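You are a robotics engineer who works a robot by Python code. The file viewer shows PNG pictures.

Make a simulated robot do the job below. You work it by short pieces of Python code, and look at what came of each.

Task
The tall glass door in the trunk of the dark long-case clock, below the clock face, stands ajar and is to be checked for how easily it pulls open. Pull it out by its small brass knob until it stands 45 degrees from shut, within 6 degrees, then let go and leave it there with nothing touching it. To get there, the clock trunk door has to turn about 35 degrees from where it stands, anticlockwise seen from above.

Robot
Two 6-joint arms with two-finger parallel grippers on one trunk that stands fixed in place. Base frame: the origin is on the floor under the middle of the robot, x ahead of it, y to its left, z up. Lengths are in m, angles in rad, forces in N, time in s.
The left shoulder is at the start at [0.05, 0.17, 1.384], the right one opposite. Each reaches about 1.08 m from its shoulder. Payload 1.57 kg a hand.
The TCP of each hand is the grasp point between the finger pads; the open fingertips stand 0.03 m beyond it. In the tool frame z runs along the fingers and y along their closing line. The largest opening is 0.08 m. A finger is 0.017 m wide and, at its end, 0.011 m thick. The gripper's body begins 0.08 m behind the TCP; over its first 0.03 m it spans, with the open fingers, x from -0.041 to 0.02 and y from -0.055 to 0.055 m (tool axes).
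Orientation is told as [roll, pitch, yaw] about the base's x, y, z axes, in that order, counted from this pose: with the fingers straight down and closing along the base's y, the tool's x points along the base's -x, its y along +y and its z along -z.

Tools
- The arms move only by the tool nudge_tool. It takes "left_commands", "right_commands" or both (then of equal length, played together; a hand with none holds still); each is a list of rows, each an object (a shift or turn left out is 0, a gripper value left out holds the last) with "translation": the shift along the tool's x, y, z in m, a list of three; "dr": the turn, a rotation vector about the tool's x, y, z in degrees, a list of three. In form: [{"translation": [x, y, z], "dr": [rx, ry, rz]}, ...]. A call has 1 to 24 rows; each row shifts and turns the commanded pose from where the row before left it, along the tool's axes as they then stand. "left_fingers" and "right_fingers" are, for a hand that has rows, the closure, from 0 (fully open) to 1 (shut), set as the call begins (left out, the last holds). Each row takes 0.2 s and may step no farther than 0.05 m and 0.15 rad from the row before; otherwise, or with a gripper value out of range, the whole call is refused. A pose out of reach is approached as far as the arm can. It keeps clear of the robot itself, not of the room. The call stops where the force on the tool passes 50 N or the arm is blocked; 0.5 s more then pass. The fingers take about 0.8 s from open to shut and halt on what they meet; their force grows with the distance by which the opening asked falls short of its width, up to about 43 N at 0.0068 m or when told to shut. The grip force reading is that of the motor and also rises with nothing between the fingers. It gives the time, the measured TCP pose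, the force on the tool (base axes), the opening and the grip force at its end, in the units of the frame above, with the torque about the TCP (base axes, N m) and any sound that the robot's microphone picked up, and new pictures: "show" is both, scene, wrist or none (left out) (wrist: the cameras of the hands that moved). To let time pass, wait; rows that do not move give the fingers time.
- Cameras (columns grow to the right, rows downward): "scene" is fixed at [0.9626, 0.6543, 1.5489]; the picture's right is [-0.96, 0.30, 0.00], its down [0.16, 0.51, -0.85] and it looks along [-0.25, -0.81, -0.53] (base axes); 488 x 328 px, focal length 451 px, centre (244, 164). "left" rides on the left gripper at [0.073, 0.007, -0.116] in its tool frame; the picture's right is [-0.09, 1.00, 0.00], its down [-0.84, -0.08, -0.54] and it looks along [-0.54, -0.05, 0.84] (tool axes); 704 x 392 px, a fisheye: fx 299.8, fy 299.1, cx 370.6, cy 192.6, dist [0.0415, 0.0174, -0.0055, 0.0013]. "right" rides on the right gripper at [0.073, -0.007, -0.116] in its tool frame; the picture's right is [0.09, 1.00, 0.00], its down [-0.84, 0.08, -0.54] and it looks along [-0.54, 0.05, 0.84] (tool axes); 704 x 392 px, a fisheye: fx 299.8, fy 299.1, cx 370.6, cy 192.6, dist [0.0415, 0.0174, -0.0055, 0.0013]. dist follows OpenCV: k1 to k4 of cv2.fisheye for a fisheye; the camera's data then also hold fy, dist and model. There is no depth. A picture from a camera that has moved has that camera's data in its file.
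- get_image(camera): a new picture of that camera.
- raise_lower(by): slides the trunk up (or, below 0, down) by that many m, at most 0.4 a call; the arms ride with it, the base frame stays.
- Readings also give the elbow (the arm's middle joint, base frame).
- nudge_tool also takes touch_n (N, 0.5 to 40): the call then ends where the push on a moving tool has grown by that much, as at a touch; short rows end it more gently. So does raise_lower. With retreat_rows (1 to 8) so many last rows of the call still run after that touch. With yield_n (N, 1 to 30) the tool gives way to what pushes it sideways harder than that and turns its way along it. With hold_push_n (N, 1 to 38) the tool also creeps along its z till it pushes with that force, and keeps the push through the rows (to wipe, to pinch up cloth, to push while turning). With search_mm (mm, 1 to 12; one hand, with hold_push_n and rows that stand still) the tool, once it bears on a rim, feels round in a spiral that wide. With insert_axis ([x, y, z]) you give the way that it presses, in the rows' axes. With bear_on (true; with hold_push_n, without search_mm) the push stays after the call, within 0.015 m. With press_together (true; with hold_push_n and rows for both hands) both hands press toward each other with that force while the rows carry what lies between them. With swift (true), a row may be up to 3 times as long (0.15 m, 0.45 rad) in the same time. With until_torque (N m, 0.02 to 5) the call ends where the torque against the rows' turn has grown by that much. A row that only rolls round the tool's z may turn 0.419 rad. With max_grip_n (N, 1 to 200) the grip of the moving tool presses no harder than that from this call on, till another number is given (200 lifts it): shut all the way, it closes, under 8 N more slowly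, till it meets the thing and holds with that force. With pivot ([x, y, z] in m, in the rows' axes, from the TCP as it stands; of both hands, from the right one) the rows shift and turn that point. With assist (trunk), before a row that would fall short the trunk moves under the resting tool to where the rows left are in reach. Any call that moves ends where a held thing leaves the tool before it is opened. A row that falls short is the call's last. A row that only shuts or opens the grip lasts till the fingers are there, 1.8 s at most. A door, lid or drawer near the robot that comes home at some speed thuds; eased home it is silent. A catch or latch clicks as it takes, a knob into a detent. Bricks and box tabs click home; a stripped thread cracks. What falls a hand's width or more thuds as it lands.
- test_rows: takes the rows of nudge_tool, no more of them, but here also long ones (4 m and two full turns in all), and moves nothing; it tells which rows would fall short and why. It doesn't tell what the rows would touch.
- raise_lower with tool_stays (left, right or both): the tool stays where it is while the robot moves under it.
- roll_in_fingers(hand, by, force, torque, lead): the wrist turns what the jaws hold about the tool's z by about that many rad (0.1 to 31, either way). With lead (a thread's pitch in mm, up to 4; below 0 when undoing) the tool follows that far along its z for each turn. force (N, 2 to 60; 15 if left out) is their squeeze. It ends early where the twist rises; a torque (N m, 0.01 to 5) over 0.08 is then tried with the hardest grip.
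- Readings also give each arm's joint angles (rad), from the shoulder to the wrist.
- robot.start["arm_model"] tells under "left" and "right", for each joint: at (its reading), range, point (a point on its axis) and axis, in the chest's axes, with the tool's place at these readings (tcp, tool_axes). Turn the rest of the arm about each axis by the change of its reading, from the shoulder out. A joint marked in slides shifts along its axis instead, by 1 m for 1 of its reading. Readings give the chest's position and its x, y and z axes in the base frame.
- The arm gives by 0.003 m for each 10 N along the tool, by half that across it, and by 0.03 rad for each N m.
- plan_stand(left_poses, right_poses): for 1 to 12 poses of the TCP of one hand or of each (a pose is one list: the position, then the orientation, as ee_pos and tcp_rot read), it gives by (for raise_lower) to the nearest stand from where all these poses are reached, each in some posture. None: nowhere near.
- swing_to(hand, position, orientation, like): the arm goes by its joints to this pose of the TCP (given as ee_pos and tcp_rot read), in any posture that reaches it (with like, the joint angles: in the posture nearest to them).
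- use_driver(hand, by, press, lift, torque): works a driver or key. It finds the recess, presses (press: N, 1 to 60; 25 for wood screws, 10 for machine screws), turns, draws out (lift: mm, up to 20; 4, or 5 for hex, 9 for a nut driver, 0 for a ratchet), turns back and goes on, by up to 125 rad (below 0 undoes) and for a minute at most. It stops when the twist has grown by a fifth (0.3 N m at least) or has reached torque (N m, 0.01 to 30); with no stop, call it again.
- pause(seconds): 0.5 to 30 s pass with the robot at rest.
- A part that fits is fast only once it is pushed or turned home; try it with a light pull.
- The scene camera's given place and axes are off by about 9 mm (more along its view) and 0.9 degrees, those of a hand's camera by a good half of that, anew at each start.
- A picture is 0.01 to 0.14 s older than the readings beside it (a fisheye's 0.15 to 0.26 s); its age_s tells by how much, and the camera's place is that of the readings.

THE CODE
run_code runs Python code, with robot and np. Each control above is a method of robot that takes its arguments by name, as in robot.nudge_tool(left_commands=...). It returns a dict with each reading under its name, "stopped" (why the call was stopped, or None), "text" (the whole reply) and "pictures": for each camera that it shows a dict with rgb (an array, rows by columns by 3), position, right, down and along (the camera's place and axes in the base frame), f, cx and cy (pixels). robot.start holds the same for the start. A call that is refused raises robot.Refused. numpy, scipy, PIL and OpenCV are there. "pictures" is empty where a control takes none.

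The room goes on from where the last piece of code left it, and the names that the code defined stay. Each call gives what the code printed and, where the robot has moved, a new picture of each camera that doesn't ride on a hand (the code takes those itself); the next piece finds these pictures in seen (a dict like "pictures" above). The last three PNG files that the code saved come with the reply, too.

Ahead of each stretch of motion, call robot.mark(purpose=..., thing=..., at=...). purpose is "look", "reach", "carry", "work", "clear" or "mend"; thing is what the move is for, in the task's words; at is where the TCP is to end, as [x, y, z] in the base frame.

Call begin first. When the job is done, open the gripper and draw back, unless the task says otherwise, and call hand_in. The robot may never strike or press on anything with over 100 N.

Request:
begin()

```text
The code runs in /workdir/runs/start0.
t: 0.0
left_ee_pos: [0.6665, 0.3142, 1.163]
left_tcp_rot: [-0.001, 0.0, 0.001]
left_wrist_force: [0.3, 0.1, 0.9]
left_wrist_torque: [0.0, -0.04, 0.03]
left_opening: 0.08
left_finger_force: 0.0
left_joint angles: [0.227, 0.0, 0.099, 0.133, 0.0, -1.571, -0.227]
left_elbow: [0.5692, 0.2872, 1.3851]
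right_ee_pos: [0.5839, -0.1637, 1.161]
right_tcp_rot: [0.0, 0.001, -0.002]
right_wrist_force: [-0.2, 0.6, -0.4]
right_wrist_torque: [-0.01, -0.01, 0.0]
right_opening: 0.08
right_finger_force: 0.1
right_joint angles: [-0.012, 0.0, 0.066, 0.065, 0.0, -1.571, 0.012]
right_elbow: [0.4788, -0.1682, 1.3832]
trunk travel left (down, up): [-0.889, 0.081]
chest position: [0.0022, 0.0003, 1.3829]
chest axes: [[1.0, 0.0, -0.0013], [0.0, 1.0, -0.0002], [0.0013, 0.0002, 1.0]]
at 0 s; pictures: scene
```

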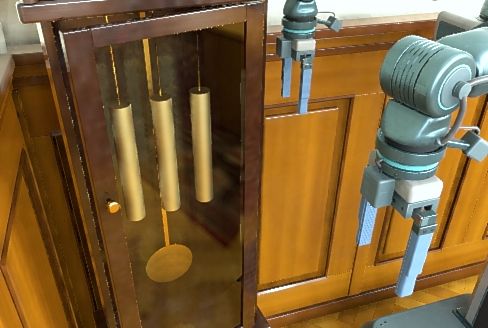

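```python
from PIL import Image
import cv2
print({k:v for k,v in robot.start.items() if k not in('pictures','text')})
P={}
for c in ['scene','left','right']:
    r=robot.get_image(camera=c)
    p=r['pictures'][c]
    P[c]=p
    print(c,{k:v for k,v in p.items() if k!='rgb'})
    im=Image.fromarray(p['rgb'])
    s=3 if c=='scene' else 2
    im.resize((im.width*s,im.height*s),Image.LANCZOS).save(c+'.png')
```

```text
{'stopped': None, 't': 0.0, 'left_ee_pos': [0.6665, 0.3142, 1.163], 'left_tcp_rot': [-0.001, 0.0, 0.001], 'left_wrist_force': [0.3, 0.1, 0.9], 'left_wrist_torque': [0.0, -0.04, 0.03], 'left_opening': 0.08, 'left_finger_force': 0.0, 'left_joint angles': [0.227, 0.0, 0.099, 0.133, 0.0, -1.571, -0.227], 'left_elbow': [0.5692, 0.2872, 1.3851], 'right_ee_pos': [0.5839, -0.1637, 1.161], 'right_tcp_rot': [0.0, 0.001, -0.002], 'right_wrist_force': [-0.2, 0.6, -0.4], 'right_wrist_torque': [-0.01, -0.01, 0.0], 'right_opening': 0.08, 'right_finger_force': 0.1, 'right_joint angles': [-0.012, 0.0, 0.066, 0.065, 0.0, -1.571, 0.012], 'right_elbow': [0.4788, -0.1682, 1.3832], 'trunk travel left (down, up)': [-0.889, 0.081], 'chest position': [0.0022, 0.0003, 1.3829], 'chest axes': [[1.0, 0.0, -0.0013], [0.0, 1.0, -0.0002], [0.0013, 0.0002, 1.0]], 'arm_model': {'left': {'at': [0.22742, 0.0, 0.09931, 0.13195, -0.00017, -1.57045, -0.22742], 'range': [[-1.8675, 1.8675], [0.0, 0.0], [0.0, 0.24435], [0.0, 0.24435], [-2.86234, 2.86234], [-2.00713, 2.00713], [-3.00197, 3.00197]], 'point': [[0.0484, 0.1697, -0.1092], [0.0482, 0.1697, 0.0008], [0.4178, 0.2552, 0.0013], [0.5659, 0.2895, 0.0015], [0.5659, 0.2895, 0.0015], [0.6633, 0.3121, 0.0016], [0.6634, 0.3121, -0.0634]], 'axis': [[-0.0013, -0.0002, 1.0], [0.0, 0.0, 0.0], [0.9743, 0.2255, 0.0013], [0.9743, 0.2255, 0.0013], [-0.9743,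 -0.2255, -0.0013], [0.2255, -0.9742, -0.0001], [-0.0017, -0.0005, 1.0]], 'slides': [False, False, True, True, False, False, False], 'tcp': [0.6636, 0.3122, -0.2184], 'tool_axes': [[-1.0, -0.0001, -0.0017], [-0.0001, 1.0, 0.0005], [0.0017, 0.0005, -1.0]]}, 'right': {'at': [-0.01152, 0.00017, 0.06702, 0.0651, -0.00017, -1.57062, 0.01152], 'range': [[-1.8675, 1.8675], [0.0, 0.0], [0.0, 0.24435], [0.0, 0.24435], [-2.86234, 2.86234], [-2.00713, 2.00713], [-3.00197, 3.00197]], 'point': [[0.0484, -0.1703, -0.1093], [0.0482, -0.1703, 0.0007], [0.3952, -0.1663, 0.0012], [0.4803, -0.1653, 0.0013], [0.4803, -0.1653, 0.0013], [0.5803, -0.1642, 0.0014], [0.5804, -0.1641, -0.0636]], 'axis': [[0.0013, 0.0002, -1.0], [0.0, 0.0, 0.0], [0.9999, 0.0116, 0.0013], [0.9999, 0.0116, 0.0013], [0.9999, 0.0116, 0.0013], [0.0116, -0.9999, -0.0001], [0.0015, 0.0001, -1.0]], 'slides': [False, False, True, True, False, False, False], 'tcp': [0.5806, -0.1641, -0.2186], 'tool_axes': [[-1.0, 0.0, -0.0015], [0.0, 1.0, 0.0001], [0.0015, 0.0001, -1.0]]}}}
scene {'position': array([0.9626, 0.6543, 1.5489]), 'right': array([-0.9551,  0.2964,  0.    ]), 'down': array([ 0.1572,  0.5064, -0.8478]), 'along': array([-0.2513, -0.8097, -0.5303]), 'f': 450.6, 'cx': 244.0, 'cy': 164.0, 'age_s': 0.115}
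left {'position': array([0.5951, 0.3202, 1.28  ]), 'right': array([9.240e-02, 9.958e-01, 7.000e-04]), 'down': array([ 0.8367, -0.0779,  0.5421]), 'along': array([ 0.5398, -0.0495, -0.8403]), 'f': 299.8, 'cx': 370.6, 'cy': 192.6, 'fy': 299.1, 'dist': array([ 0.0415,  0.0174, -0.0055,  0.0013]), 'model': 'fisheye', 'age_s': 0.189}
right {'position': array([ 0.5107, -0.1716,  1.2796]), 'right': array([-9.180e-02,  9.958e-01,  5.000e-04]), 'down': array([0.8375, 0.0769, 0.541 ]), 'along': array([ 0.5387,  0.0501, -0.841 ]), 'f': 299.8, 'cx': 370.6, 'cy': 192.6, 'fy': 299.1, 'dist': array([ 0.0415,  0.0174, -0.0055,  0.0013]), 'model': 'fisheye', 'age_s': 0.18}
at 0 s; pictures: scene.png, left.png, right.png
```

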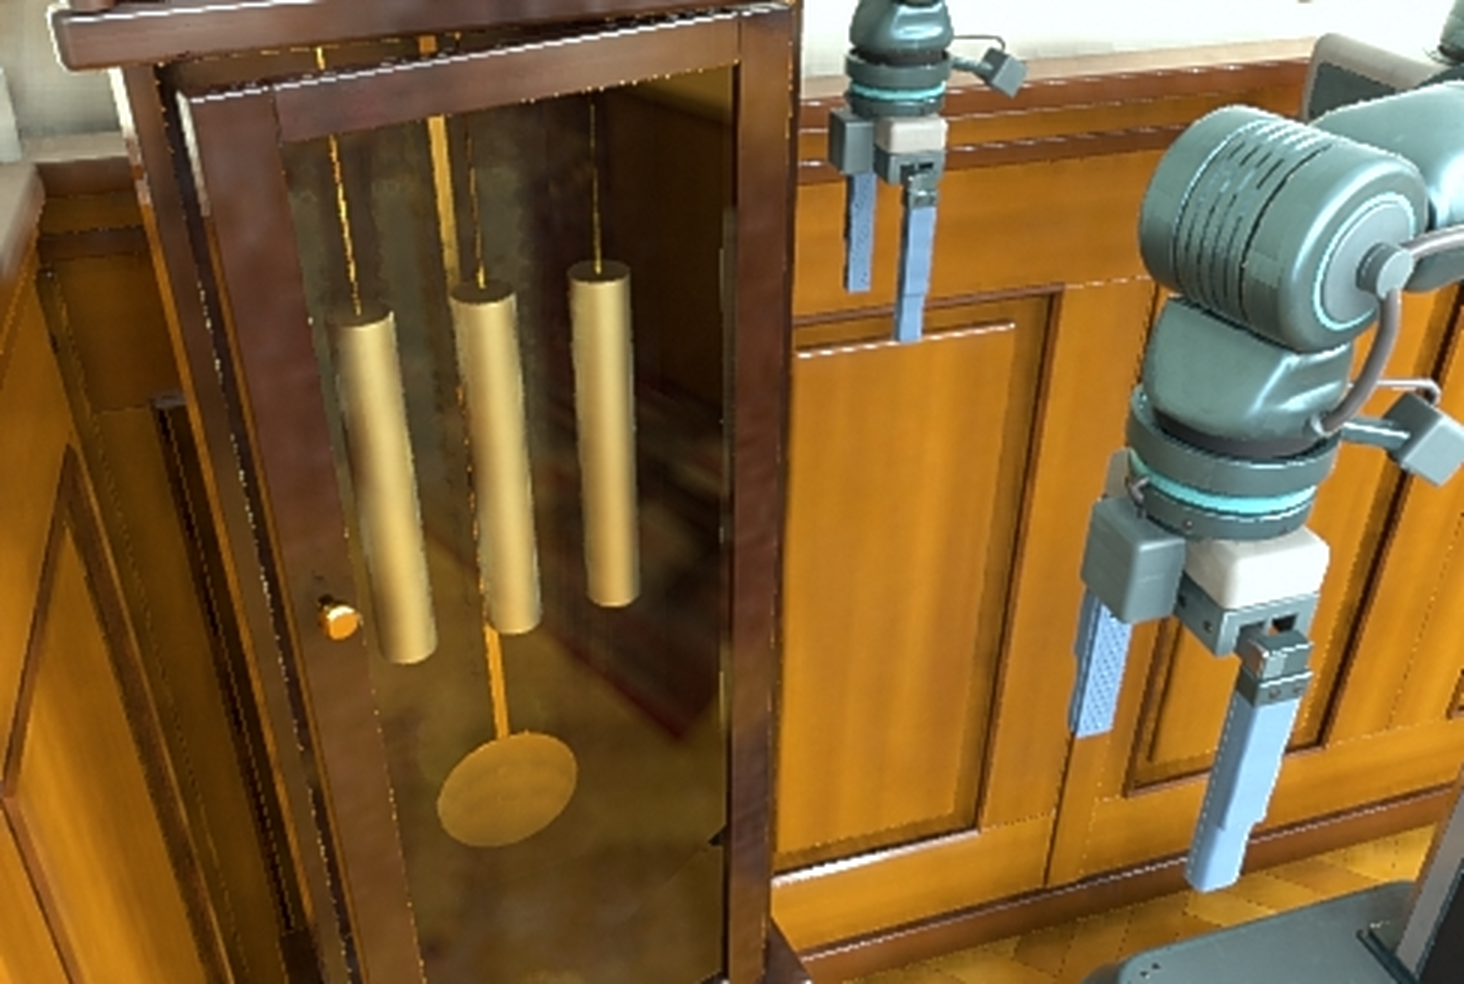

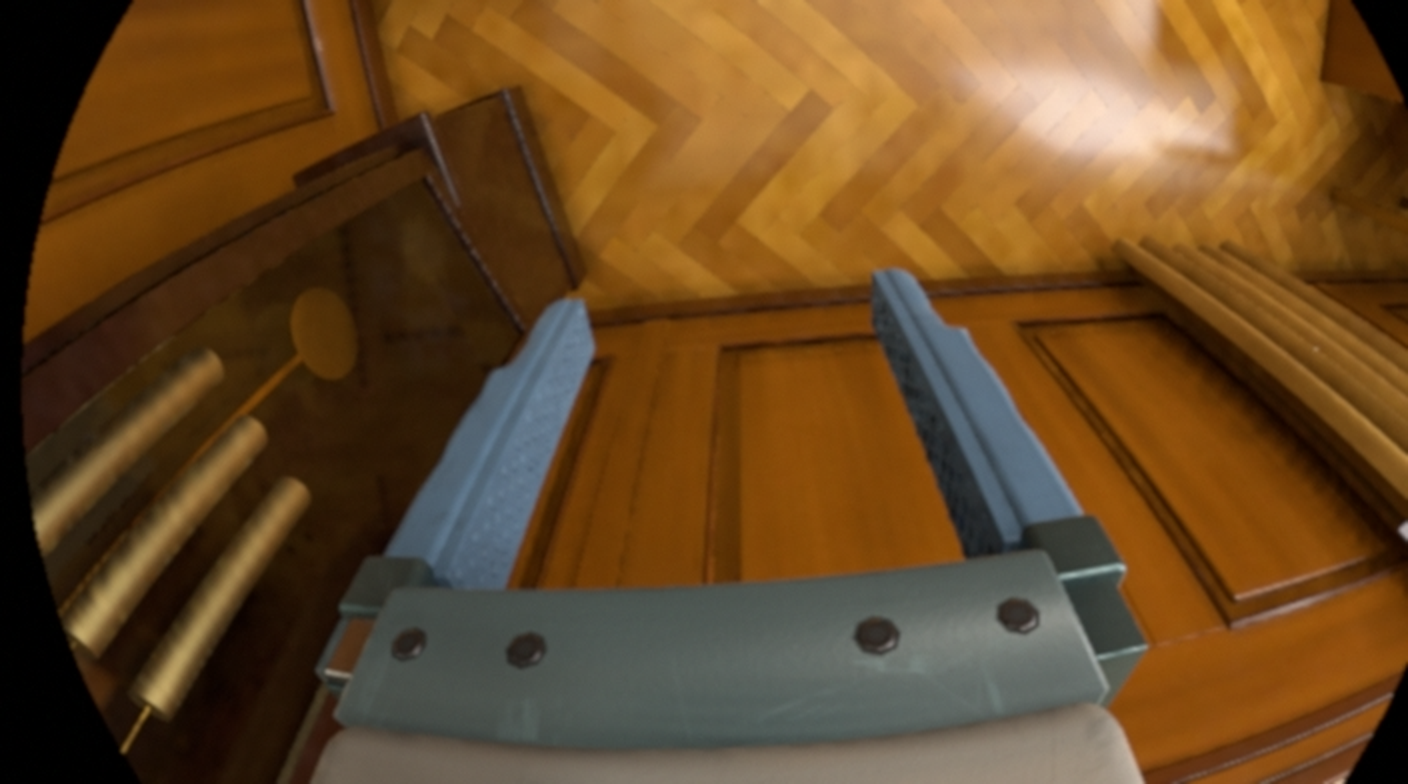

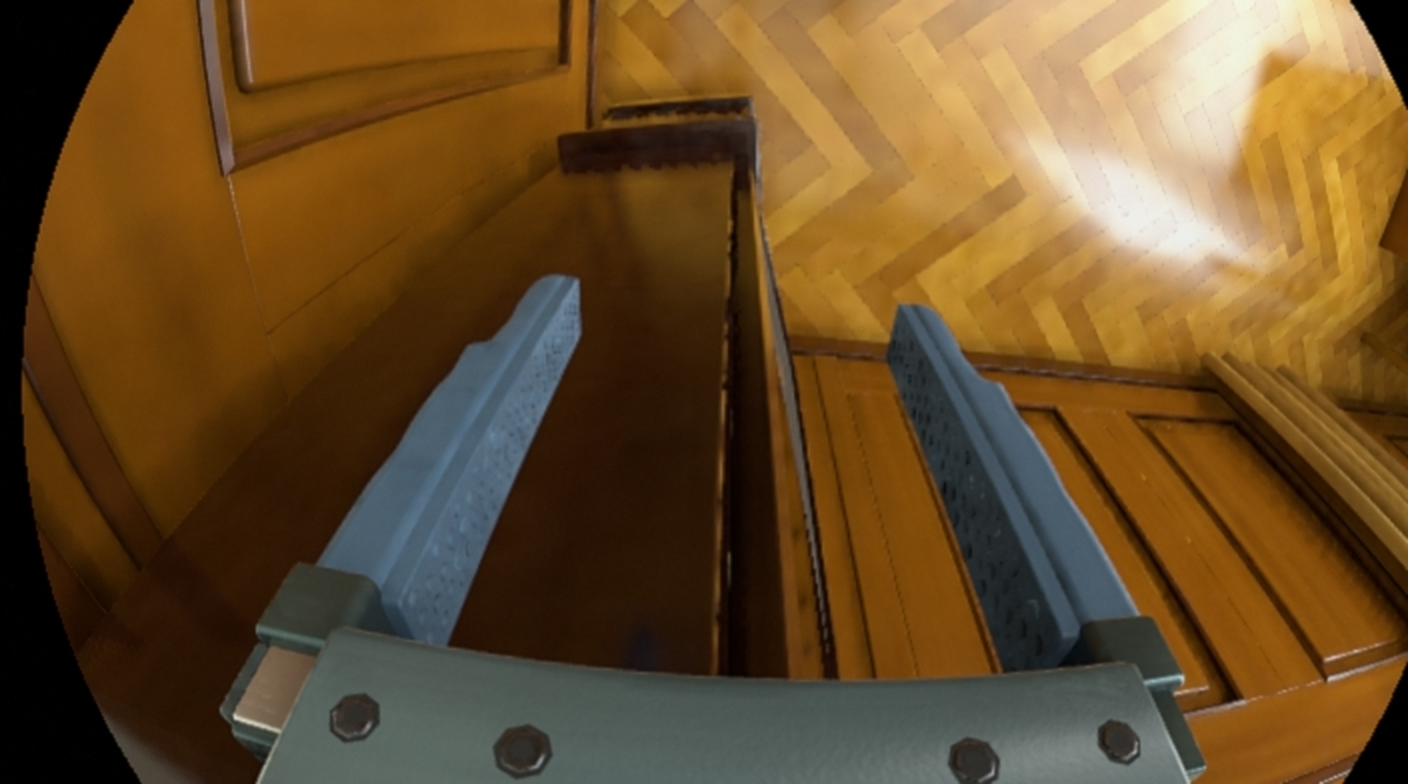

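```python
def ray(p,u,v):
    if p.get('model')=='fisheye':
        K=np.array([[p['f'],0,p['cx']],[0,p['fy'],p['cy']],[0,0,1]])
        xd=(u-p['cx'])/p['f']; yd=(v-p['cy'])/p['fy']
        td=np.hypot(xd,yd); k=p['dist']; t=td
        for _ in range(30):
            g=t*(1+k[0]*t**2+k[1]*t**4+k[2]*t**6+k[3]*t**8)-td
            dg=1+3*k[0]*t**2+5*k[1]*t**4+7*k[2]*t**6+9*k[3]*t**8
            t-=g/dg
        s=np.sin(t)/max(td,1e-9)
        d=xd*s*p['right']+yd*s*p['down']+np.cos(t)*p['along']
    else:
        d=(u-p['cx'])/p['f']*p['right']+(v-p['cy'])/p['f']*p['down']+p['along']
    return np.array(p['position']),d/np.linalg.norm(d)
def proj(p,X):
    d=np.array(X)-p['position']; x,y,z=d@p['right'],d@p['down'],d@p['along']
    if p.get('model')=='fisheye':
        r=np.hypot(x,y); t=np.arctan2(r,z); k=p['dist']
        td=t*(1+k[0]*t**2+k[1]*t**4+k[2]*t**6+k[3]*t**8)
        return np.array([p['cx']+p['f']*td*x/r,p['cy']+p['fy']*td*y/r])
    return np.array([p['cx']+p['f']*x/z,p['cy']+p['f']*y/z])
def tri(rs):
    A=np.zeros((3,3));b=np.zeros(3)
    for o,d in rs:
        M=np.eye(3)-np.outer(d,d);A+=M;b+=M@o
    X=np.linalg.solve(A,b)
    return X,[float(np.linalg.norm(np.cross(X-o,d))) for o,d in rs]
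def crop(p,x0,y0,x1,y1,s,name,gamma=1.0,grid=10):
    a=p['rgb'][y0:y1,x0:x1].astype(float)/255
    a=(a**gamma*255).astype(np.uint8)
    a=cv2.resize(a,None,fx=s,fy=s,interpolation=cv2.INTER_CUBIC)
    for x in range((x0//grid+1)*grid,x1,grid):
        X=int((x-x0+.5)*s); cv2.line(a,(X,0),(X,8),(0,255,0),1); cv2.putText(a,str(x),(X-12,20),0,.35,(0,255,0),1)
    for y in range((y0//grid+1)*grid,y1,grid):
        Y=int((y-y0+.5)*s); cv2.line(a,(0,Y),(8,Y),(0,255,0),1); cv2.putText(a,str(y),(10,Y+4),0,.35,(0,255,0),1)
    Image.fromarray(a).save(name)
np.set_printoptions(precision=4,suppress=True)
S,L,Rr=P['scene'],P['left'],P['right']
print('bob',tri([ray(S,169,263),ray(L,161.5,167)]))
print('w3 bottom',tri([ray(S,204,198),ray(L,104,184)]))
print('w1 top',tri([ray(S,120,105),ray(L,75,352)]))
crop(S,30,0,290,120,5,'a.png',0.6)
crop(S,80,170,150,240,12,'b.png',0.7)
crop(L,10,30,310,392,3,'c.png',0.55,20)
```

```text
bob (array([ 0.8859, -0.3316,  0.6   ]), [0.0030396706900323715, 0.0030396706900322184])
w3 bottom (array([ 0.7868, -0.2518,  0.871 ]), [0.0023985670337294787, 0.0023985670337296917])
w1 top (array([ 0.9556, -0.2287,  1.157 ]), [0.0049612659270912435, 0.004961265927091698])
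at 0 s; pictures: a.png, b.png, c.png
```

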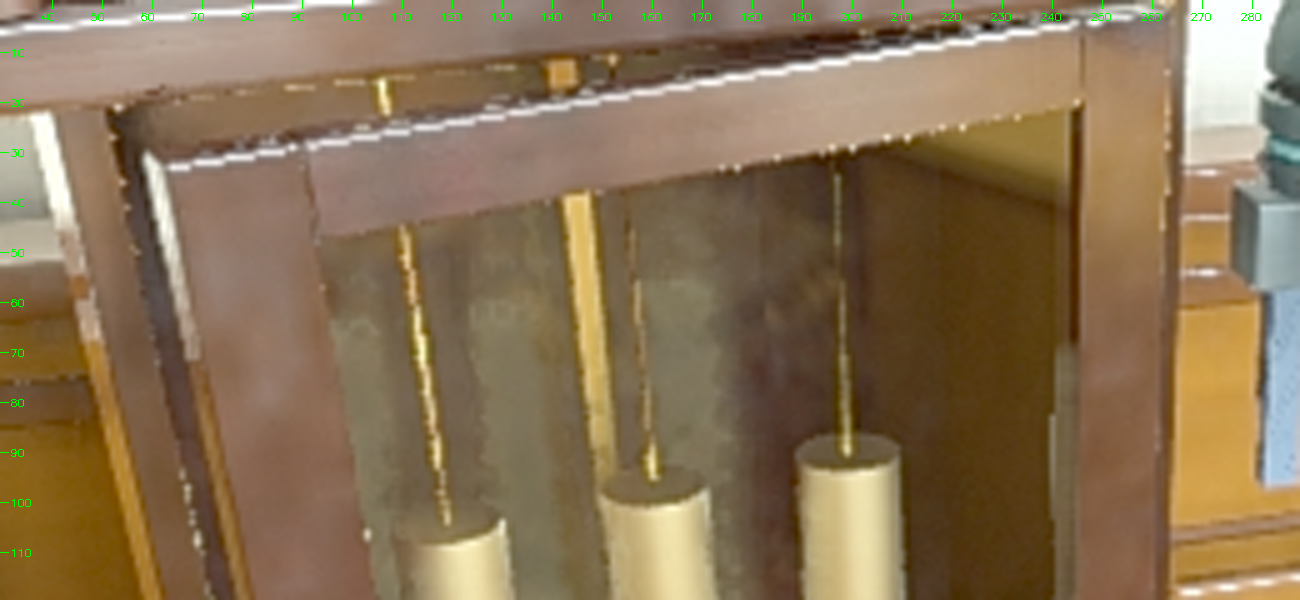

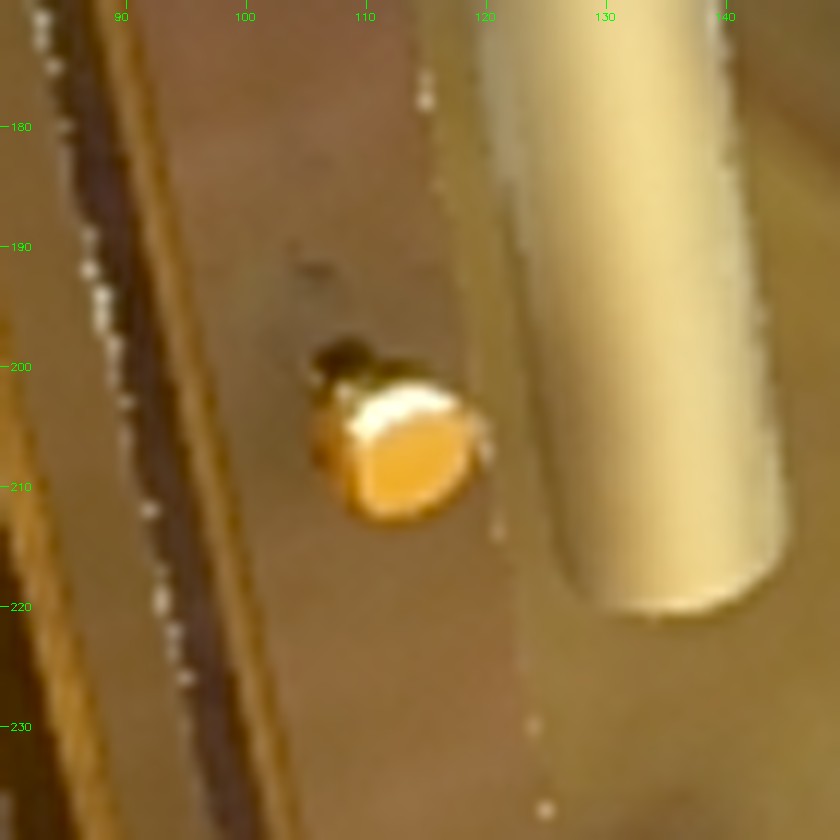

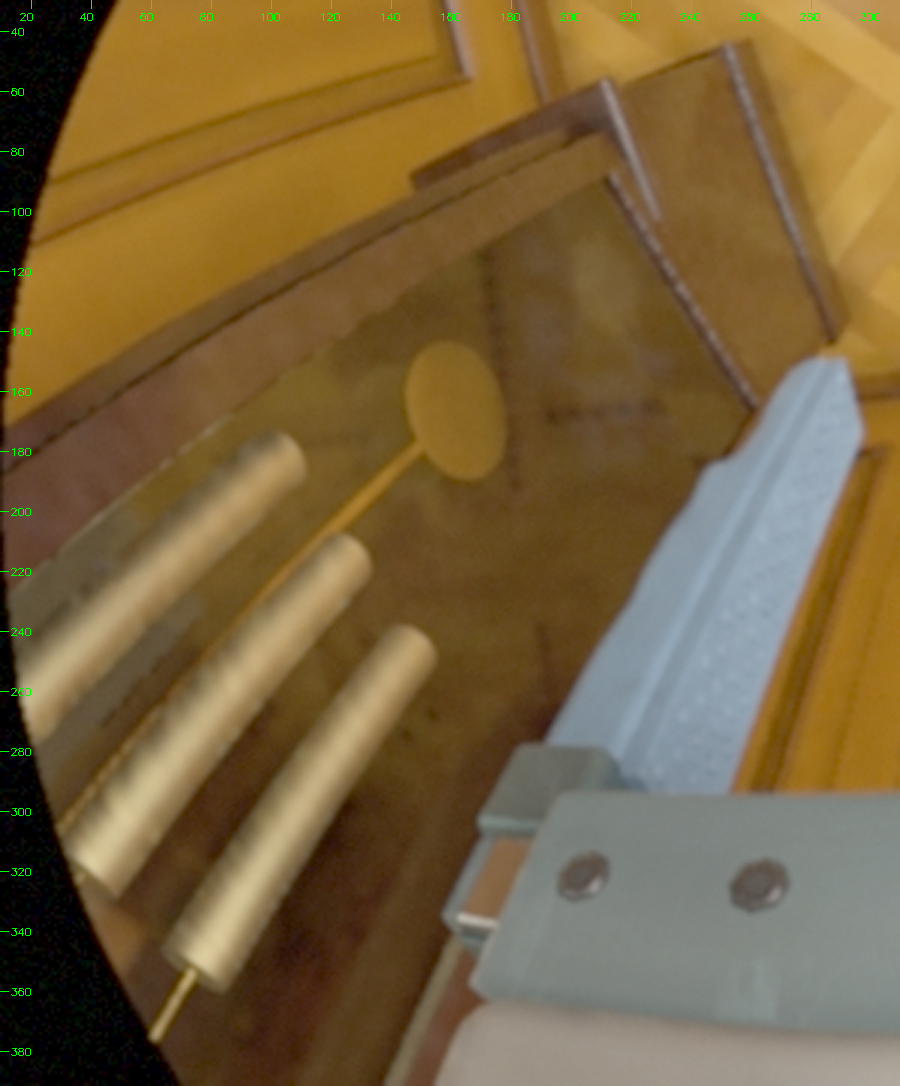

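```python
crop(Rr,270,35,450,200,6,'a.png',0.5)
crop(Rr,320,190,460,350,7,'b.png',0.5)
crop(S,200,200,300,328,8,'c.png',0.55)
def az(p,u,v):
    o,d=ray(p,u,v); return np.degrees(np.arctan2(d[1],d[0]))
def onz(p,u,v,z):
    o,d=ray(p,u,v); return o+d*(z-o[2])/d[2]
print('floor plinth L',onz(L,260,43,0),onz(L,293,143,0))
print('wall base L',onz(L,300,155,0),onz(L,430,145,0),onz(L,555,135,0),onz(L,198,60,0),onz(L,186,0,0))
print('wall base R',onz(Rr,400,168,0),onz(Rr,600,187,0),onz(Rr,300,60,0),onz(Rr,301,0,0))
```

```text
floor plinth L [ 0.6287 -0.1482  0.    ] [ 1.1062 -0.0931  0.    ]
wall base L [ 1.172  -0.0722  0.    ] [1.1781 0.5467 0.    ] [1.1576 1.2069 0.    ] [ 0.6394 -0.4603  0.    ] [ 0.3637 -0.452   0.    ]
wall base R [1.1759 0.0334 0.    ] [1.1637 1.2784 0.    ] [ 0.6985 -0.4505  0.    ] [ 0.4482 -0.4542  0.    ]
at 0 s; pictures: a.png, b.png, c.png
```

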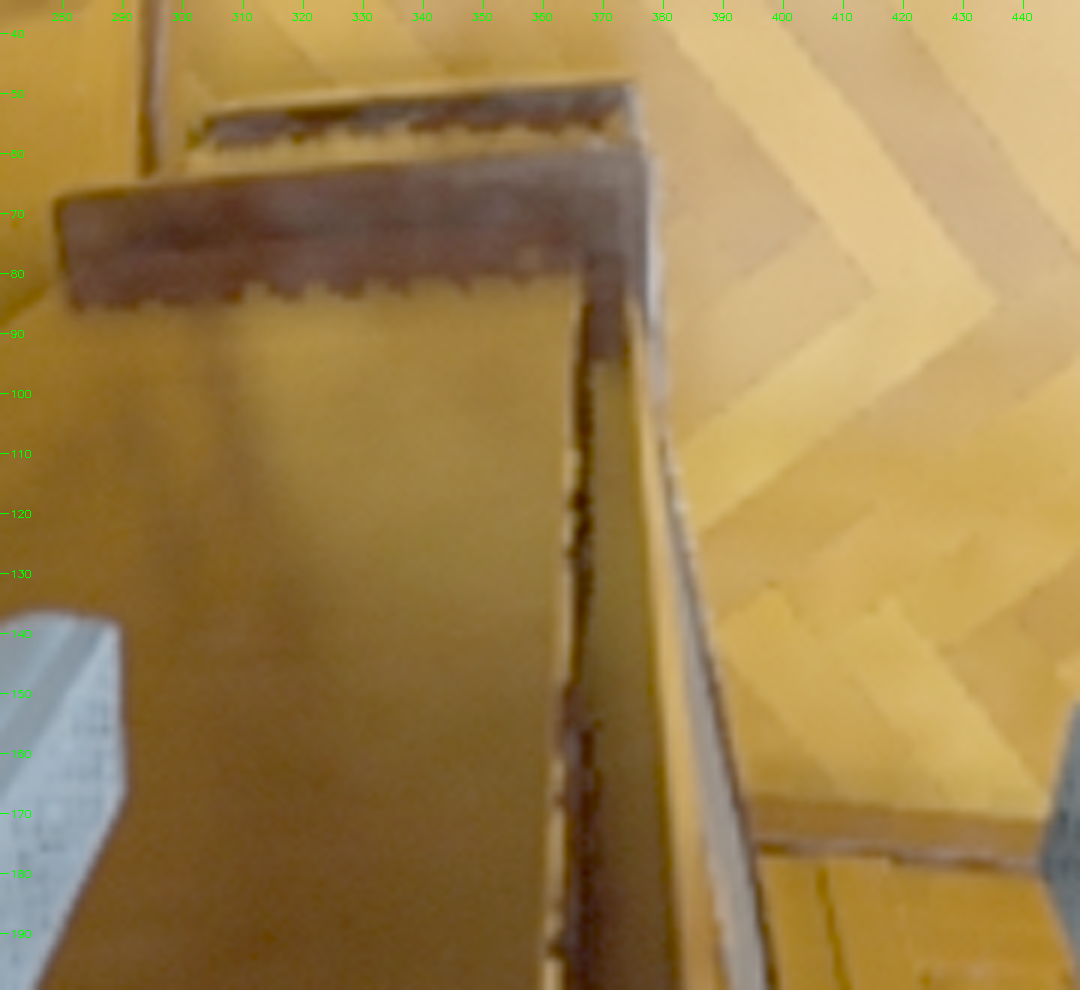

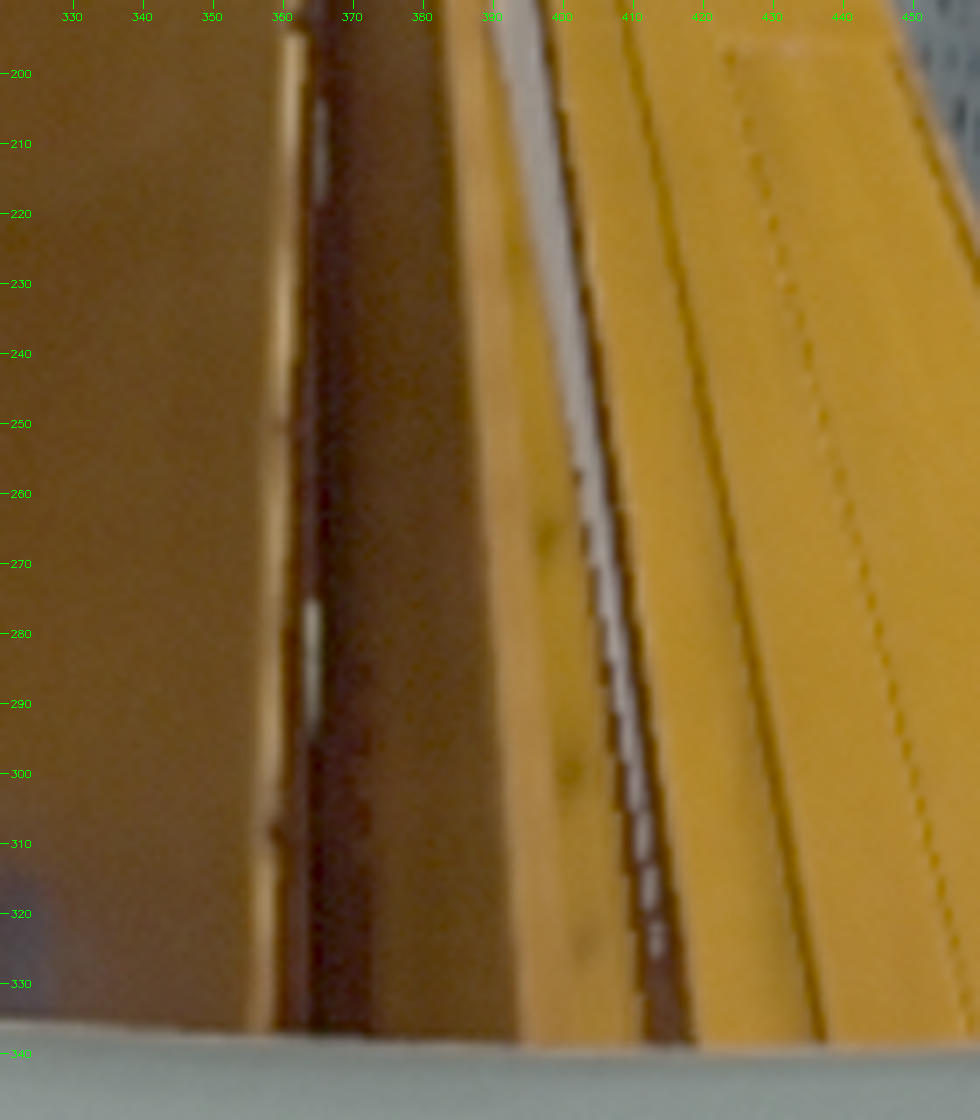

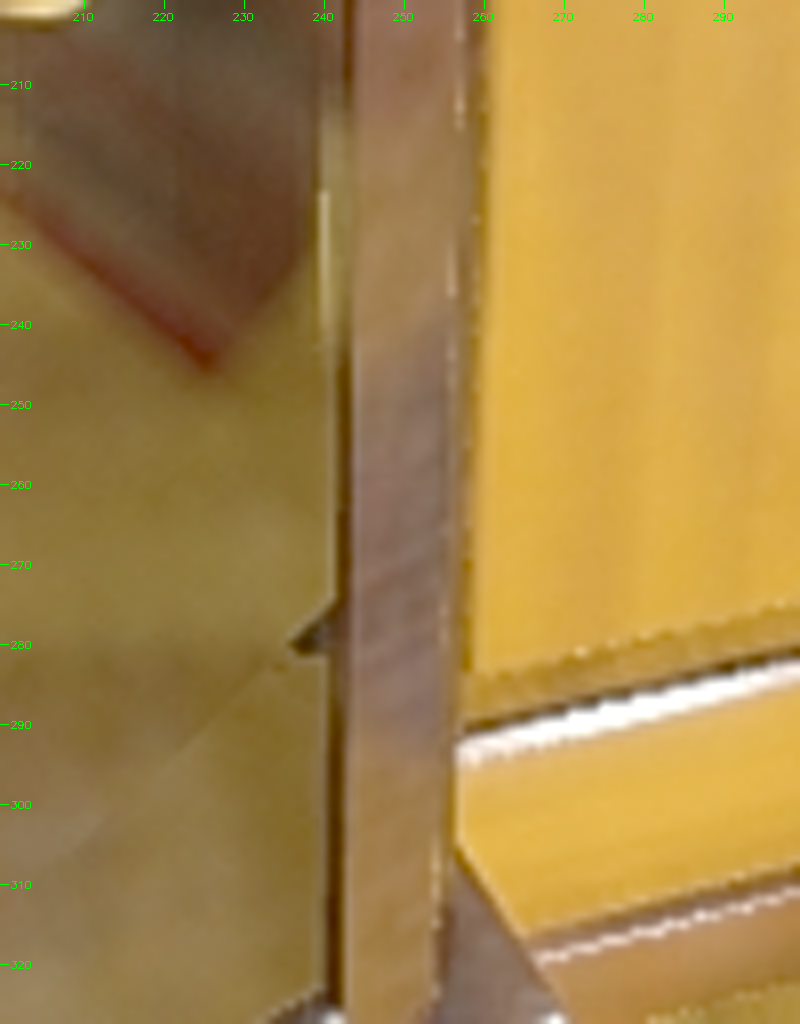

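```python
def inter2(obs):
    A=[];b=[]
    for p,u,v in obs:
        o,d=ray(p,u,v); n=np.array([-d[1],d[0]]);n/=np.linalg.norm(n);A.append(n);b.append(n@o[:2])
    A=np.array(A);b=np.array(b);x=np.linalg.lstsq(A,b,rcond=None)[0]
    return x,A@x-b
h=inter2([(S,262,60),(S,256,238),(S,254,310),(Rr,394,337),(Rr,383,200)]);print('hinge front edge',h)
print(inter2([(L,100,131),(L,40,167),(L,160,95),(Rr,394,337),(Rr,383,200)]))
f=inter2([(S,63,34),(S,94,181),(S,104,237),(Rr,419,339),(Rr,401,205)]);print('free',f)
print('trunk corner',inter2([(S,265,60),(S,260,230),(Rr,358.5,300),(Rr,361,210),(L,60,142),(L,140,96)]))
d=f[0]-h[0];print(np.linalg.norm(d),np.degrees(np.arctan2(d[1],d[0])))
u=d/np.linalg.norm(d);n=np.array([-u[1],u[0],0])
def onplane(p,uu,v,X0,n):
    o,dd=ray(p,uu,v); return o+dd*((X0-o)@n)/(dd@n)
X0=np.r_[f[0],0]
print('top corners',onplane(S,63,33.5,X0,n),onplane(S,262,2,X0,n))
print('knob base',onplane(S,108.5,200.5,X0,n))
for off in (.02,.025,.03,.035):
    print(off,onplane(S,114,208,X0+n*off,n))
print('inner bottom corner',tri([ray(S,242,326),ray(L,213,88)]))
# direction of horizontal lines in the scene
for nm,a,b in [('door top',(65,33),(252,3.5)),('rail bottom',(94,47.5),(245,20)),('cornice',(32,22),(190,7)),('cornice top',(32,7.5),(100,0.5))]:
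    A=onz(S,*a,1.3);B=onz(S,*b,1.3);dd=A-B;print(nm,np.degrees(np.arctan2(dd[1],dd[0])),A,B)
for nm,a,b in [('door bottom',(213,88),(261,165)),('plinth',(252,46),(288,141)),('waist',(211,57),(229,102)),('waist side',(211,56),(147,88))]:
    A=onz(L,*a,.45);B=onz(L,*b,.45);dd=B-A;print(nm,np.degrees(np.arctan2(dd[1],dd[0])),A,B)
for nm,a,b in [('waist side',(279,67),(376,58.5)),('plinth side',(304,53),(375,47.5))]:
    A=onz(Rr,*a,.45);B=onz(Rr,*b,.45);dd=B-A;print(nm,np.degrees(np.arctan2(dd[1],dd[0])),A,B)
```

```text
hinge front edge (array([ 0.6835, -0.1416]), array([ 0.0041, -0.0011, -0.003 , -0.001 ,  0.001 ]))
(array([ 0.6678, -0.1443]), array([-0.003 ,  0.0005,  0.0025, -0.0009,  0.0009]))
free (array([ 1.0196, -0.0321]), array([ 0.0014,  0.001 , -0.0024, -0.    ,  0.    ]))
trunk corner (array([ 0.6584, -0.1681]), array([-0.0047, -0.0064, -0.0028, -0.0021,  0.003 ,  0.0072]))
0.3534272681796226 18.042113353903833
top corners [ 1.0181 -0.0326  1.367 ] [ 0.6814 -0.1423  1.3656]
knob base [ 1.0018 -0.0379  1.0656]
0.02 [ 0.9941 -0.0193  1.0606]
0.025 [ 0.9939 -0.0142  1.0643]
0.03 [ 0.9937 -0.009   1.0681]
0.035 [ 0.9934 -0.0038  1.0718]
inner bottom corner (array([ 0.7153, -0.1535,  0.4696]), [0.004345708147679864, 0.004345708147679943])
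door top 17.121215809594315 [ 1.0349 -0.2881  1.3   ] [ 0.6091 -0.4193  1.3   ]
rail bottom 17.795974929198337 [ 0.9834 -0.1772  1.3   ] [ 0.6712 -0.2774  1.3   ]
cornice 5.610185958424912 [ 1.1031 -0.3945  1.3   ] [ 0.7596 -0.4282  1.3   ]
cornice top 10.61233131625001 [ 1.114 -0.533  1.3  ] [ 0.9591 -0.562   1.3   ]
door bottom 17.912323697374706 [ 0.7162 -0.1602  0.45  ] [ 0.9893 -0.0719  0.45  ]
plinth 8.825778171701971 [ 0.6206 -0.0083  0.45  ] [0.9181 0.0379 0.45  ]
waist 8.446834444922695 [ 0.6249 -0.1408  0.45  ] [ 0.768  -0.1196  0.45  ]
waist side -80.92755548030568 [ 0.622  -0.1401  0.45  ] [ 0.6643 -0.4044  0.45  ]
waist side 98.32493750798542 [ 0.6537 -0.4119  0.45  ] [ 0.615 -0.147  0.45 ]
plinth side 98.19827829223952 [ 0.6126 -0.3417  0.45  ] [ 0.5854 -0.1526  0.45  ]
at 0 s; pictures: none, as the robot has not moved
```

```python
from scipy.spatial.transform import Rotation as Ro, Slerp
R0=np.diag([-1.,1,-1])
def Rof(rpy): return Ro.from_euler('xyz',rpy).as_matrix()@R0
def rpyof(R): return Ro.from_matrix(R@R0.T).as_euler('xyz')
def rows_from(p,R,poses):
    out=[]
    for q,Q in poses:
        out.append({'translation':(R.T@(q-p)).tolist(),'dr':np.degrees(Ro.from_matrix(R.T@Q).as_rotvec()).tolist()})
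        p,R=q,Q
    return out
st=robot.start
p0=np.array(st['left_ee_pos']);Rl=Rof(st['left_tcp_rot'])
a0=np.radians(18)
nrm=lambda a:np.array([-np.sin(a),np.cos(a),0])
K=np.array([.993,-.015,1.064])
pre=K+nrm(a0)*.09
Rg=Rof([-np.pi/2,0,a0]);print(Rg,pre)
sl=Slerp([0,1],Ro.from_matrix([Rl,Rg]))
poses=[(p0+(pre-p0)*t,sl(t).as_matrix()) for t in np.linspace(0,1,17)[1:]]
print(robot.test_rows(left_commands=rows_from(p0,Rl,poses))['text'])
a1=np.radians(53.3)
print(robot.plan_stand(left_poses=[list(pre)+[-np.pi/2,0,a0],list(K+nrm(a0)*.008)+[-np.pi/2,0,a0],[.853,.147,1.064,-np.pi/2,0,a1]])['text'])
```

```text
[[-0.9511 -0.      0.309 ]
 [-0.309   0.     -0.9511]
 [ 0.     -1.     -0.    ]] [0.9652 0.0706 1.064 ]
left hand would fall short: row 1, 2, 3, 4, 5, 6, 7, 8, 9, 10, 11, 12, 13, 14, 15, 16 (row 1: the arm can't take that pose from this posture; short by 0.02 m and 0.087 rad; no clear posture reaches the last pose from here; with assist the robot looks for a place from which the rows are in reach)
by: None
at 0 s; pictures: scene
```

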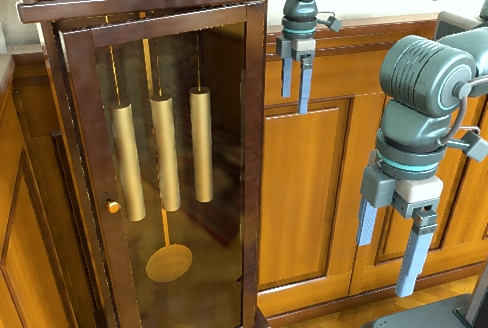

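```python
M=st['arm_model']['left']
def fk(q,chest,axes=None):
    p=np.array(M['tcp']);R=np.array(M['tool_axes']).T.copy()
    for i in range(6,-1,-1):
        ax=np.array(M['axis'][i]);dq=q[i]-M['at'][i]
        if not ax.any(): continue
        ax=ax/np.linalg.norm(ax)
        if M['slides'][i]: p=p+ax*dq
        else:
            Q=Ro.from_rotvec(ax*dq).as_matrix();c=np.array(M['point'][i]);p=c+Q@(p-c);R=Q@R
    A=np.array(axes if axes is not None else st['chest axes']).T
    return np.array(chest)+A@p,A@R
print(fk(st['left_joint angles'],st['chest position']))
for z in (1.064,1.083,1.033,1.383):
  for nm,ps in [('pre',list(pre[:2])+[z,-np.pi/2,0,a0]),('grasp',list((K+nrm(a0)*.008)[:2])+[z,-np.pi/2,0,a0]),('end',[.853,.147,z,-np.pi/2,0,a1])]:
    print(z,nm,robot.plan_stand(left_poses=[ps])['text'])
from scipy.optimize import least_squares
def ik(p,R,chest,q0):
    def mk(x): return [x[0],0,x[1]/2,x[1]/2,x[2],x[3],x[4]]
    def res(x):
        pp,RR=fk(mk(x),np.array(chest)+[0,0,x[5]]);return np.r_[pp-p,.2*Ro.from_matrix(RR@R.T).as_rotvec()]
    s=least_squares(res,[q0[0],q0[2]+q0[3],q0[4],q0[5],q0[6],0]);return np.array(mk(s.x)),s.x[5],s.cost
q0=np.array(st['left_joint angles'])
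for p_,a_ in [(pre,a0),(K+nrm(a0)*.008,a0),(np.array([.853,.147,1.064]),a1)]:
    print(ik(p_,Rof([-np.pi/2,0,a_]),st['chest position'],q0))
qp,dz,_=ik(pre,Rg,st['chest position'],q0)
poses=[fk(q0+(qp-q0)*t,st['chest position']) for t in np.linspace(0,1,17)[1:]]
print(robot.test_rows(left_commands=rows_from(p0,Rl,poses))['text'])
g=K+nrm(a0)*.008;g[2]=poses[-1][0][2]
print(robot.test_rows(left_commands=rows_from(p0,Rl,poses+[(g,Rg),(g+[.01,0,0],Rg),(g+[.02,0,0],Rg),(g+[.03,0,0],Rg)]))['text'])
```

```text
(array([0.6662, 0.3123, 1.1636]), array([[-1.    , -0.0001, -0.0001],
       [-0.0001,  1.    ,  0.    ],
       [ 0.0001,  0.    , -1.    ]]))
1.064 pre by: None
1.064 grasp by: None
1.064 end by: None
1.083 pre by: None
1.083 grasp by: None
1.083 end by: -0.3
1.033 pre by: None
1.033 grasp by: None
1.033 end by: None
1.383 pre by: None
1.383 grasp by: None
1.383 end by: 0.0
(array([ 0.129 ,  0.    ,  0.2269,  0.2269,  1.5708, -1.3858, -0.0001]), np.float64(-0.31955399339201607), np.float64(5.117183772978654e-17))
(array([ 0.0365,  0.    ,  0.2363,  0.2363,  1.5708, -1.2933, -0.0001]), np.float64(-0.3195537736122617), np.float64(2.2593279980318224e-17))
(array([ 0.1717,  0.    ,  0.1177,  0.1177,  1.5709, -0.8123, -0.0001]), np.float64(-0.3195565472100585), np.float64(1.4335372543482306e-26))
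every row is in reach
left hand would fall short: row 18, 19, 20 (row 18: joint 2, 3 at its end (1 is at the shoulder); short by 0.01 m and 0.0 rad; no clear posture reaches the last pose from here; with assist the robot looks for a place from which the rows are in reach)
at 0 s; pictures: scene
```

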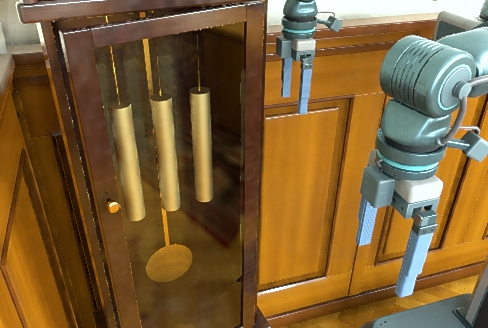

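```python
ag=np.radians(25)
pre=K+nrm(ag)*.09
robot.mark(purpose='reach',thing='small brass knob of the clock trunk door',at=pre.tolist())
r=robot.raise_lower(by=-0.32)
print(r['text'])
L1=robot.get_image(camera='left')['pictures']['left']
R1=robot.get_image(camera='right')['pictures']['right']
crop(L1,0,0,704,392,2,'a.png',.7,50);crop(R1,0,0,704,392,2,'b.png',.7,50)
```

```text
t: 4.1
left_ee_pos: [0.6662, 0.3128, 0.8427]
left_tcp_rot: [-0.001, 0.0, 0.001]
left_wrist_force: [-0.3, 0.2, -0.4]
left_wrist_torque: [0.01, -0.02, 0.01]
left_opening: 0.08
left_finger_force: 0.1
left_joint angles: [0.227, 0.0, 0.099, 0.133, 0.0, -1.571, -0.227]
left_elbow: [0.5673, 0.2895, 1.0647]
right_ee_pos: [0.5829, -0.1634, 0.8419]
right_tcp_rot: [0.0, 0.001, -0.002]
right_wrist_force: [-0.2, -0.7, 0.0]
right_wrist_torque: [-0.02, -0.01, -0.02]
right_opening: 0.08
right_finger_force: 0.1
right_joint angles: [-0.012, 0.0, 0.066, 0.065, 0.0, -1.571, 0.012]
right_elbow: [0.4799, -0.1651, 1.0615]
trunk travel left (down, up): [-0.569, 0.401]
chest position: [0.001, -0.0001, 1.0647]
chest axes: [[1.0, 0.0, -0.0013], [0.0, 1.0, -0.0002], [0.0013, 0.0002, 1.0]]
at 4 s; pictures: scene, a.png, b.png
```

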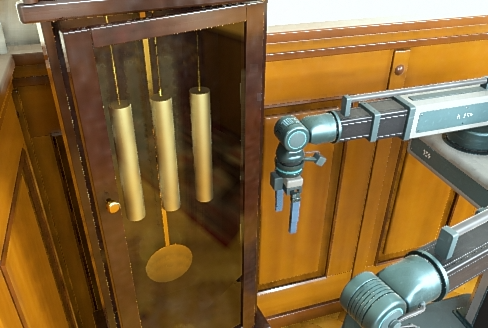

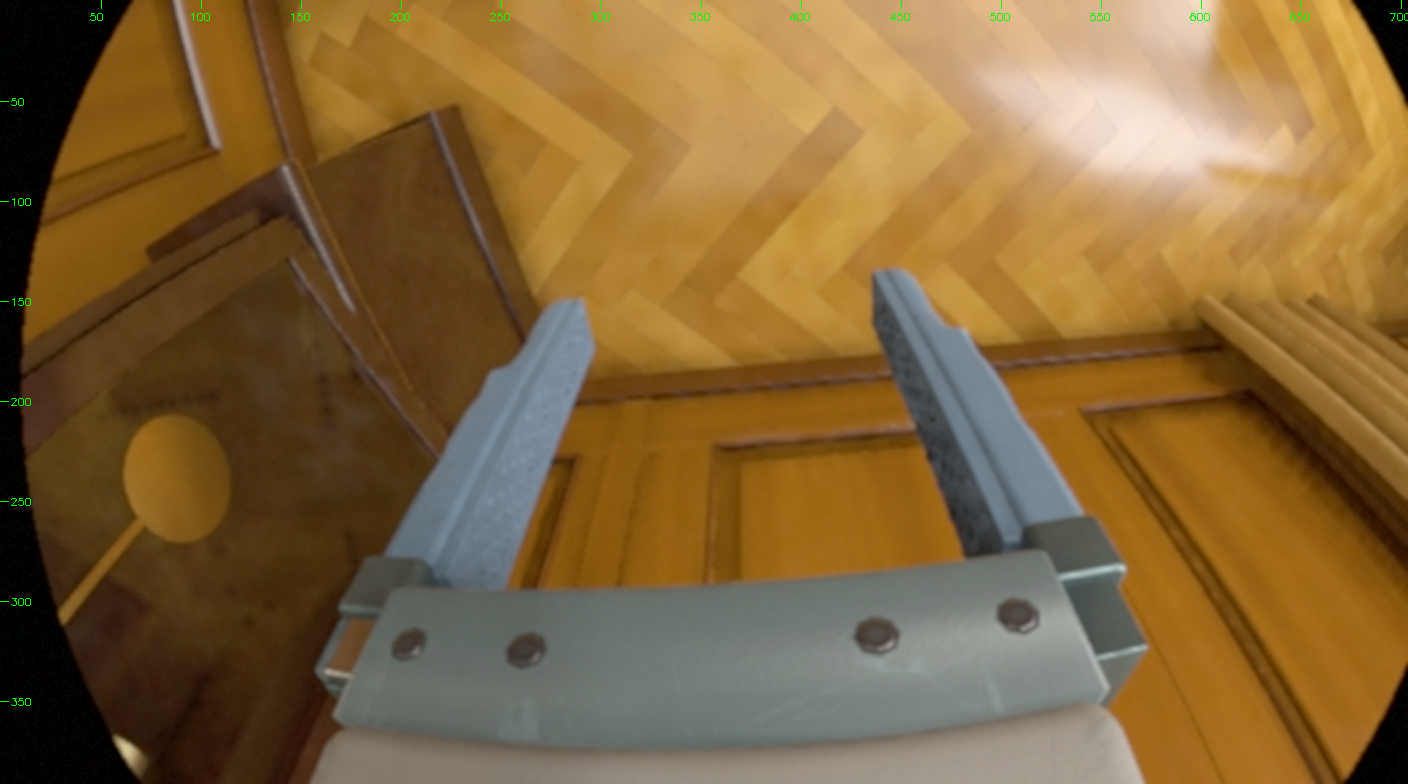

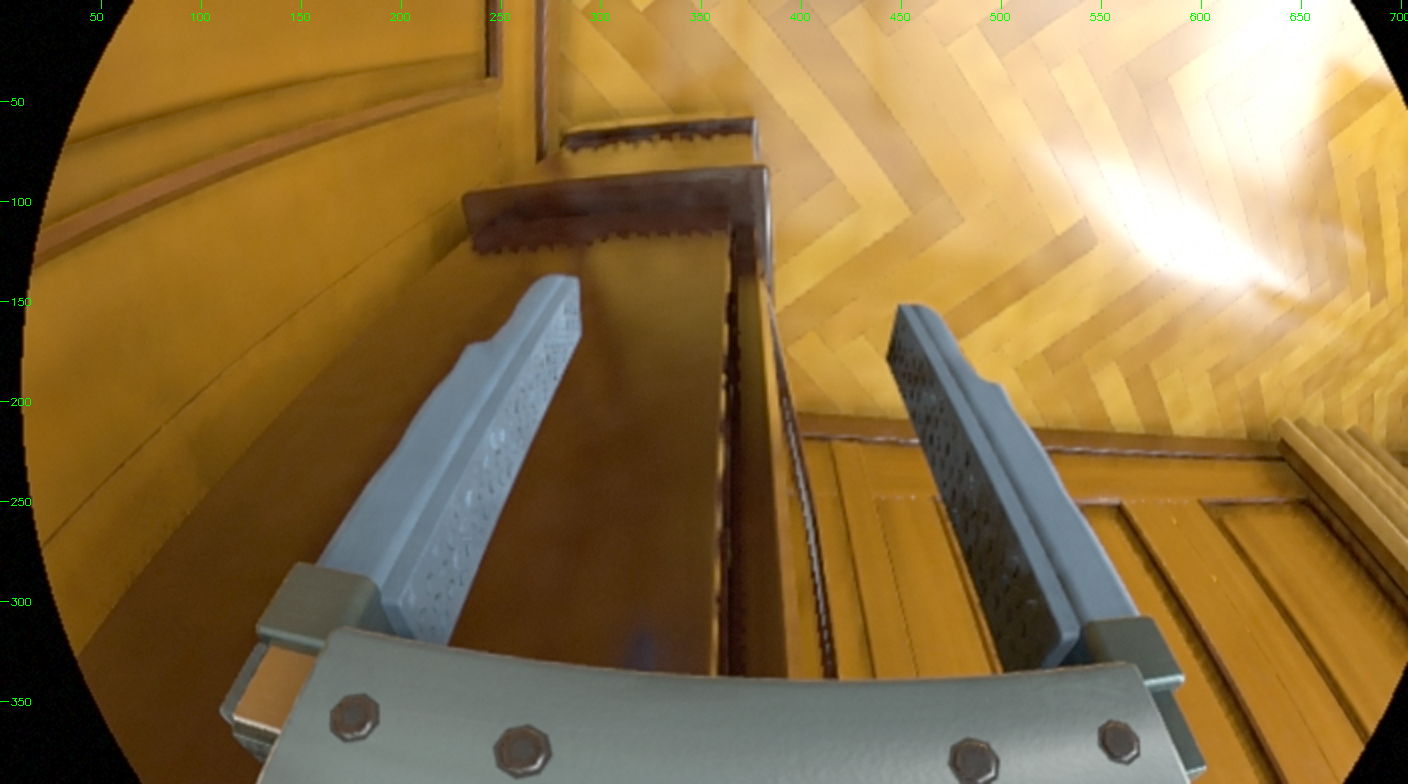

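```python
S1=seen['scene']
q0=np.array(r['left_joint angles']);ch=np.array([.0016,.0001,1.0632])
Rg=Rof([-np.pi/2,0,ag])
qp,dz,c=ik(pre,Rg,ch,q0);print(qp,dz,c)
ts=np.linspace(0,1,19)[1:];ss=ts*ts*(3-2*ts)
poses=[fk(q0+(qp-q0)*s,ch) for s in ss]
pa,Ra=fk(q0,ch);print(pa,r['left_ee_pos'])
rows=rows_from(pa,Ra,poses)
print(max(np.linalg.norm(x['translation']) for x in rows),np.radians(max(np.linalg.norm(x['dr']) for x in rows)))
t=robot.test_rows(left_commands=rows)['text'];print(t)
if t.startswith('every'):
    robot.mark(purpose='reach',thing='small brass knob of the clock trunk door',at=poses[-1][0].tolist())
    r=robot.nudge_tool(left_commands=rows,left_fingers=0.42)
    print(r['text'])
    L2=robot.get_image(camera='left')['pictures']['left']
    crop(L2,0,0,704,392,2,'a.png',.7,50)
    print(proj(L2,K))
```

```text
[ 0.1179  0.      0.2089  0.2089  1.5708 -1.2525 -0.0001] 0.00014558514668801815 8.14155574329682e-32
[0.6656 0.3121 0.8439] [0.6662, 0.3128, 0.8427]
0.03908668010121187 0.135605214089551
every row is in reach
t: 8.6
left_ee_pos: [0.9545, 0.0672, 1.0616]
left_tcp_rot: [-1.571, -0.001, 0.439]
left_wrist_force: [-0.6, -0.6, 0.1]
left_wrist_torque: [0.07, -0.01, -0.02]
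left_opening: 0.0462
left_finger_force: 0.0
left_joint angles: [0.119, 0.0, 0.194, 0.222, 1.574, -1.25, -0.002]
left_elbow: [0.7601, 0.2544, 1.0633]
right_ee_pos: [0.5839, -0.1631, 0.8418]
right_tcp_rot: [0.0, 0.001, -0.002]
right_wrist_force: [-0.5, -0.5, 0.1]
right_wrist_torque: [-0.01, -0.01, -0.02]
right_opening: 0.08
right_finger_force: 0.1
right_joint angles: [-0.012, 0.0, 0.066, 0.065, 0.0, -1.571, 0.012]
right_elbow: [0.4828, -0.1651, 1.0646]
left joints allow a turn about the tool's z of: [2.967, -2.967]
trunk travel left (down, up): [-0.569, 0.401]
chest position: [0.0016, -0.0005, 1.0621]
chest axes: [[1.0, 0.0, -0.0016], [0.0, 1.0, -0.0001], [0.0016, 0.0001, 1.0]]
[367.7672 121.9182]
at 9 s; pictures: scene, a.png
```

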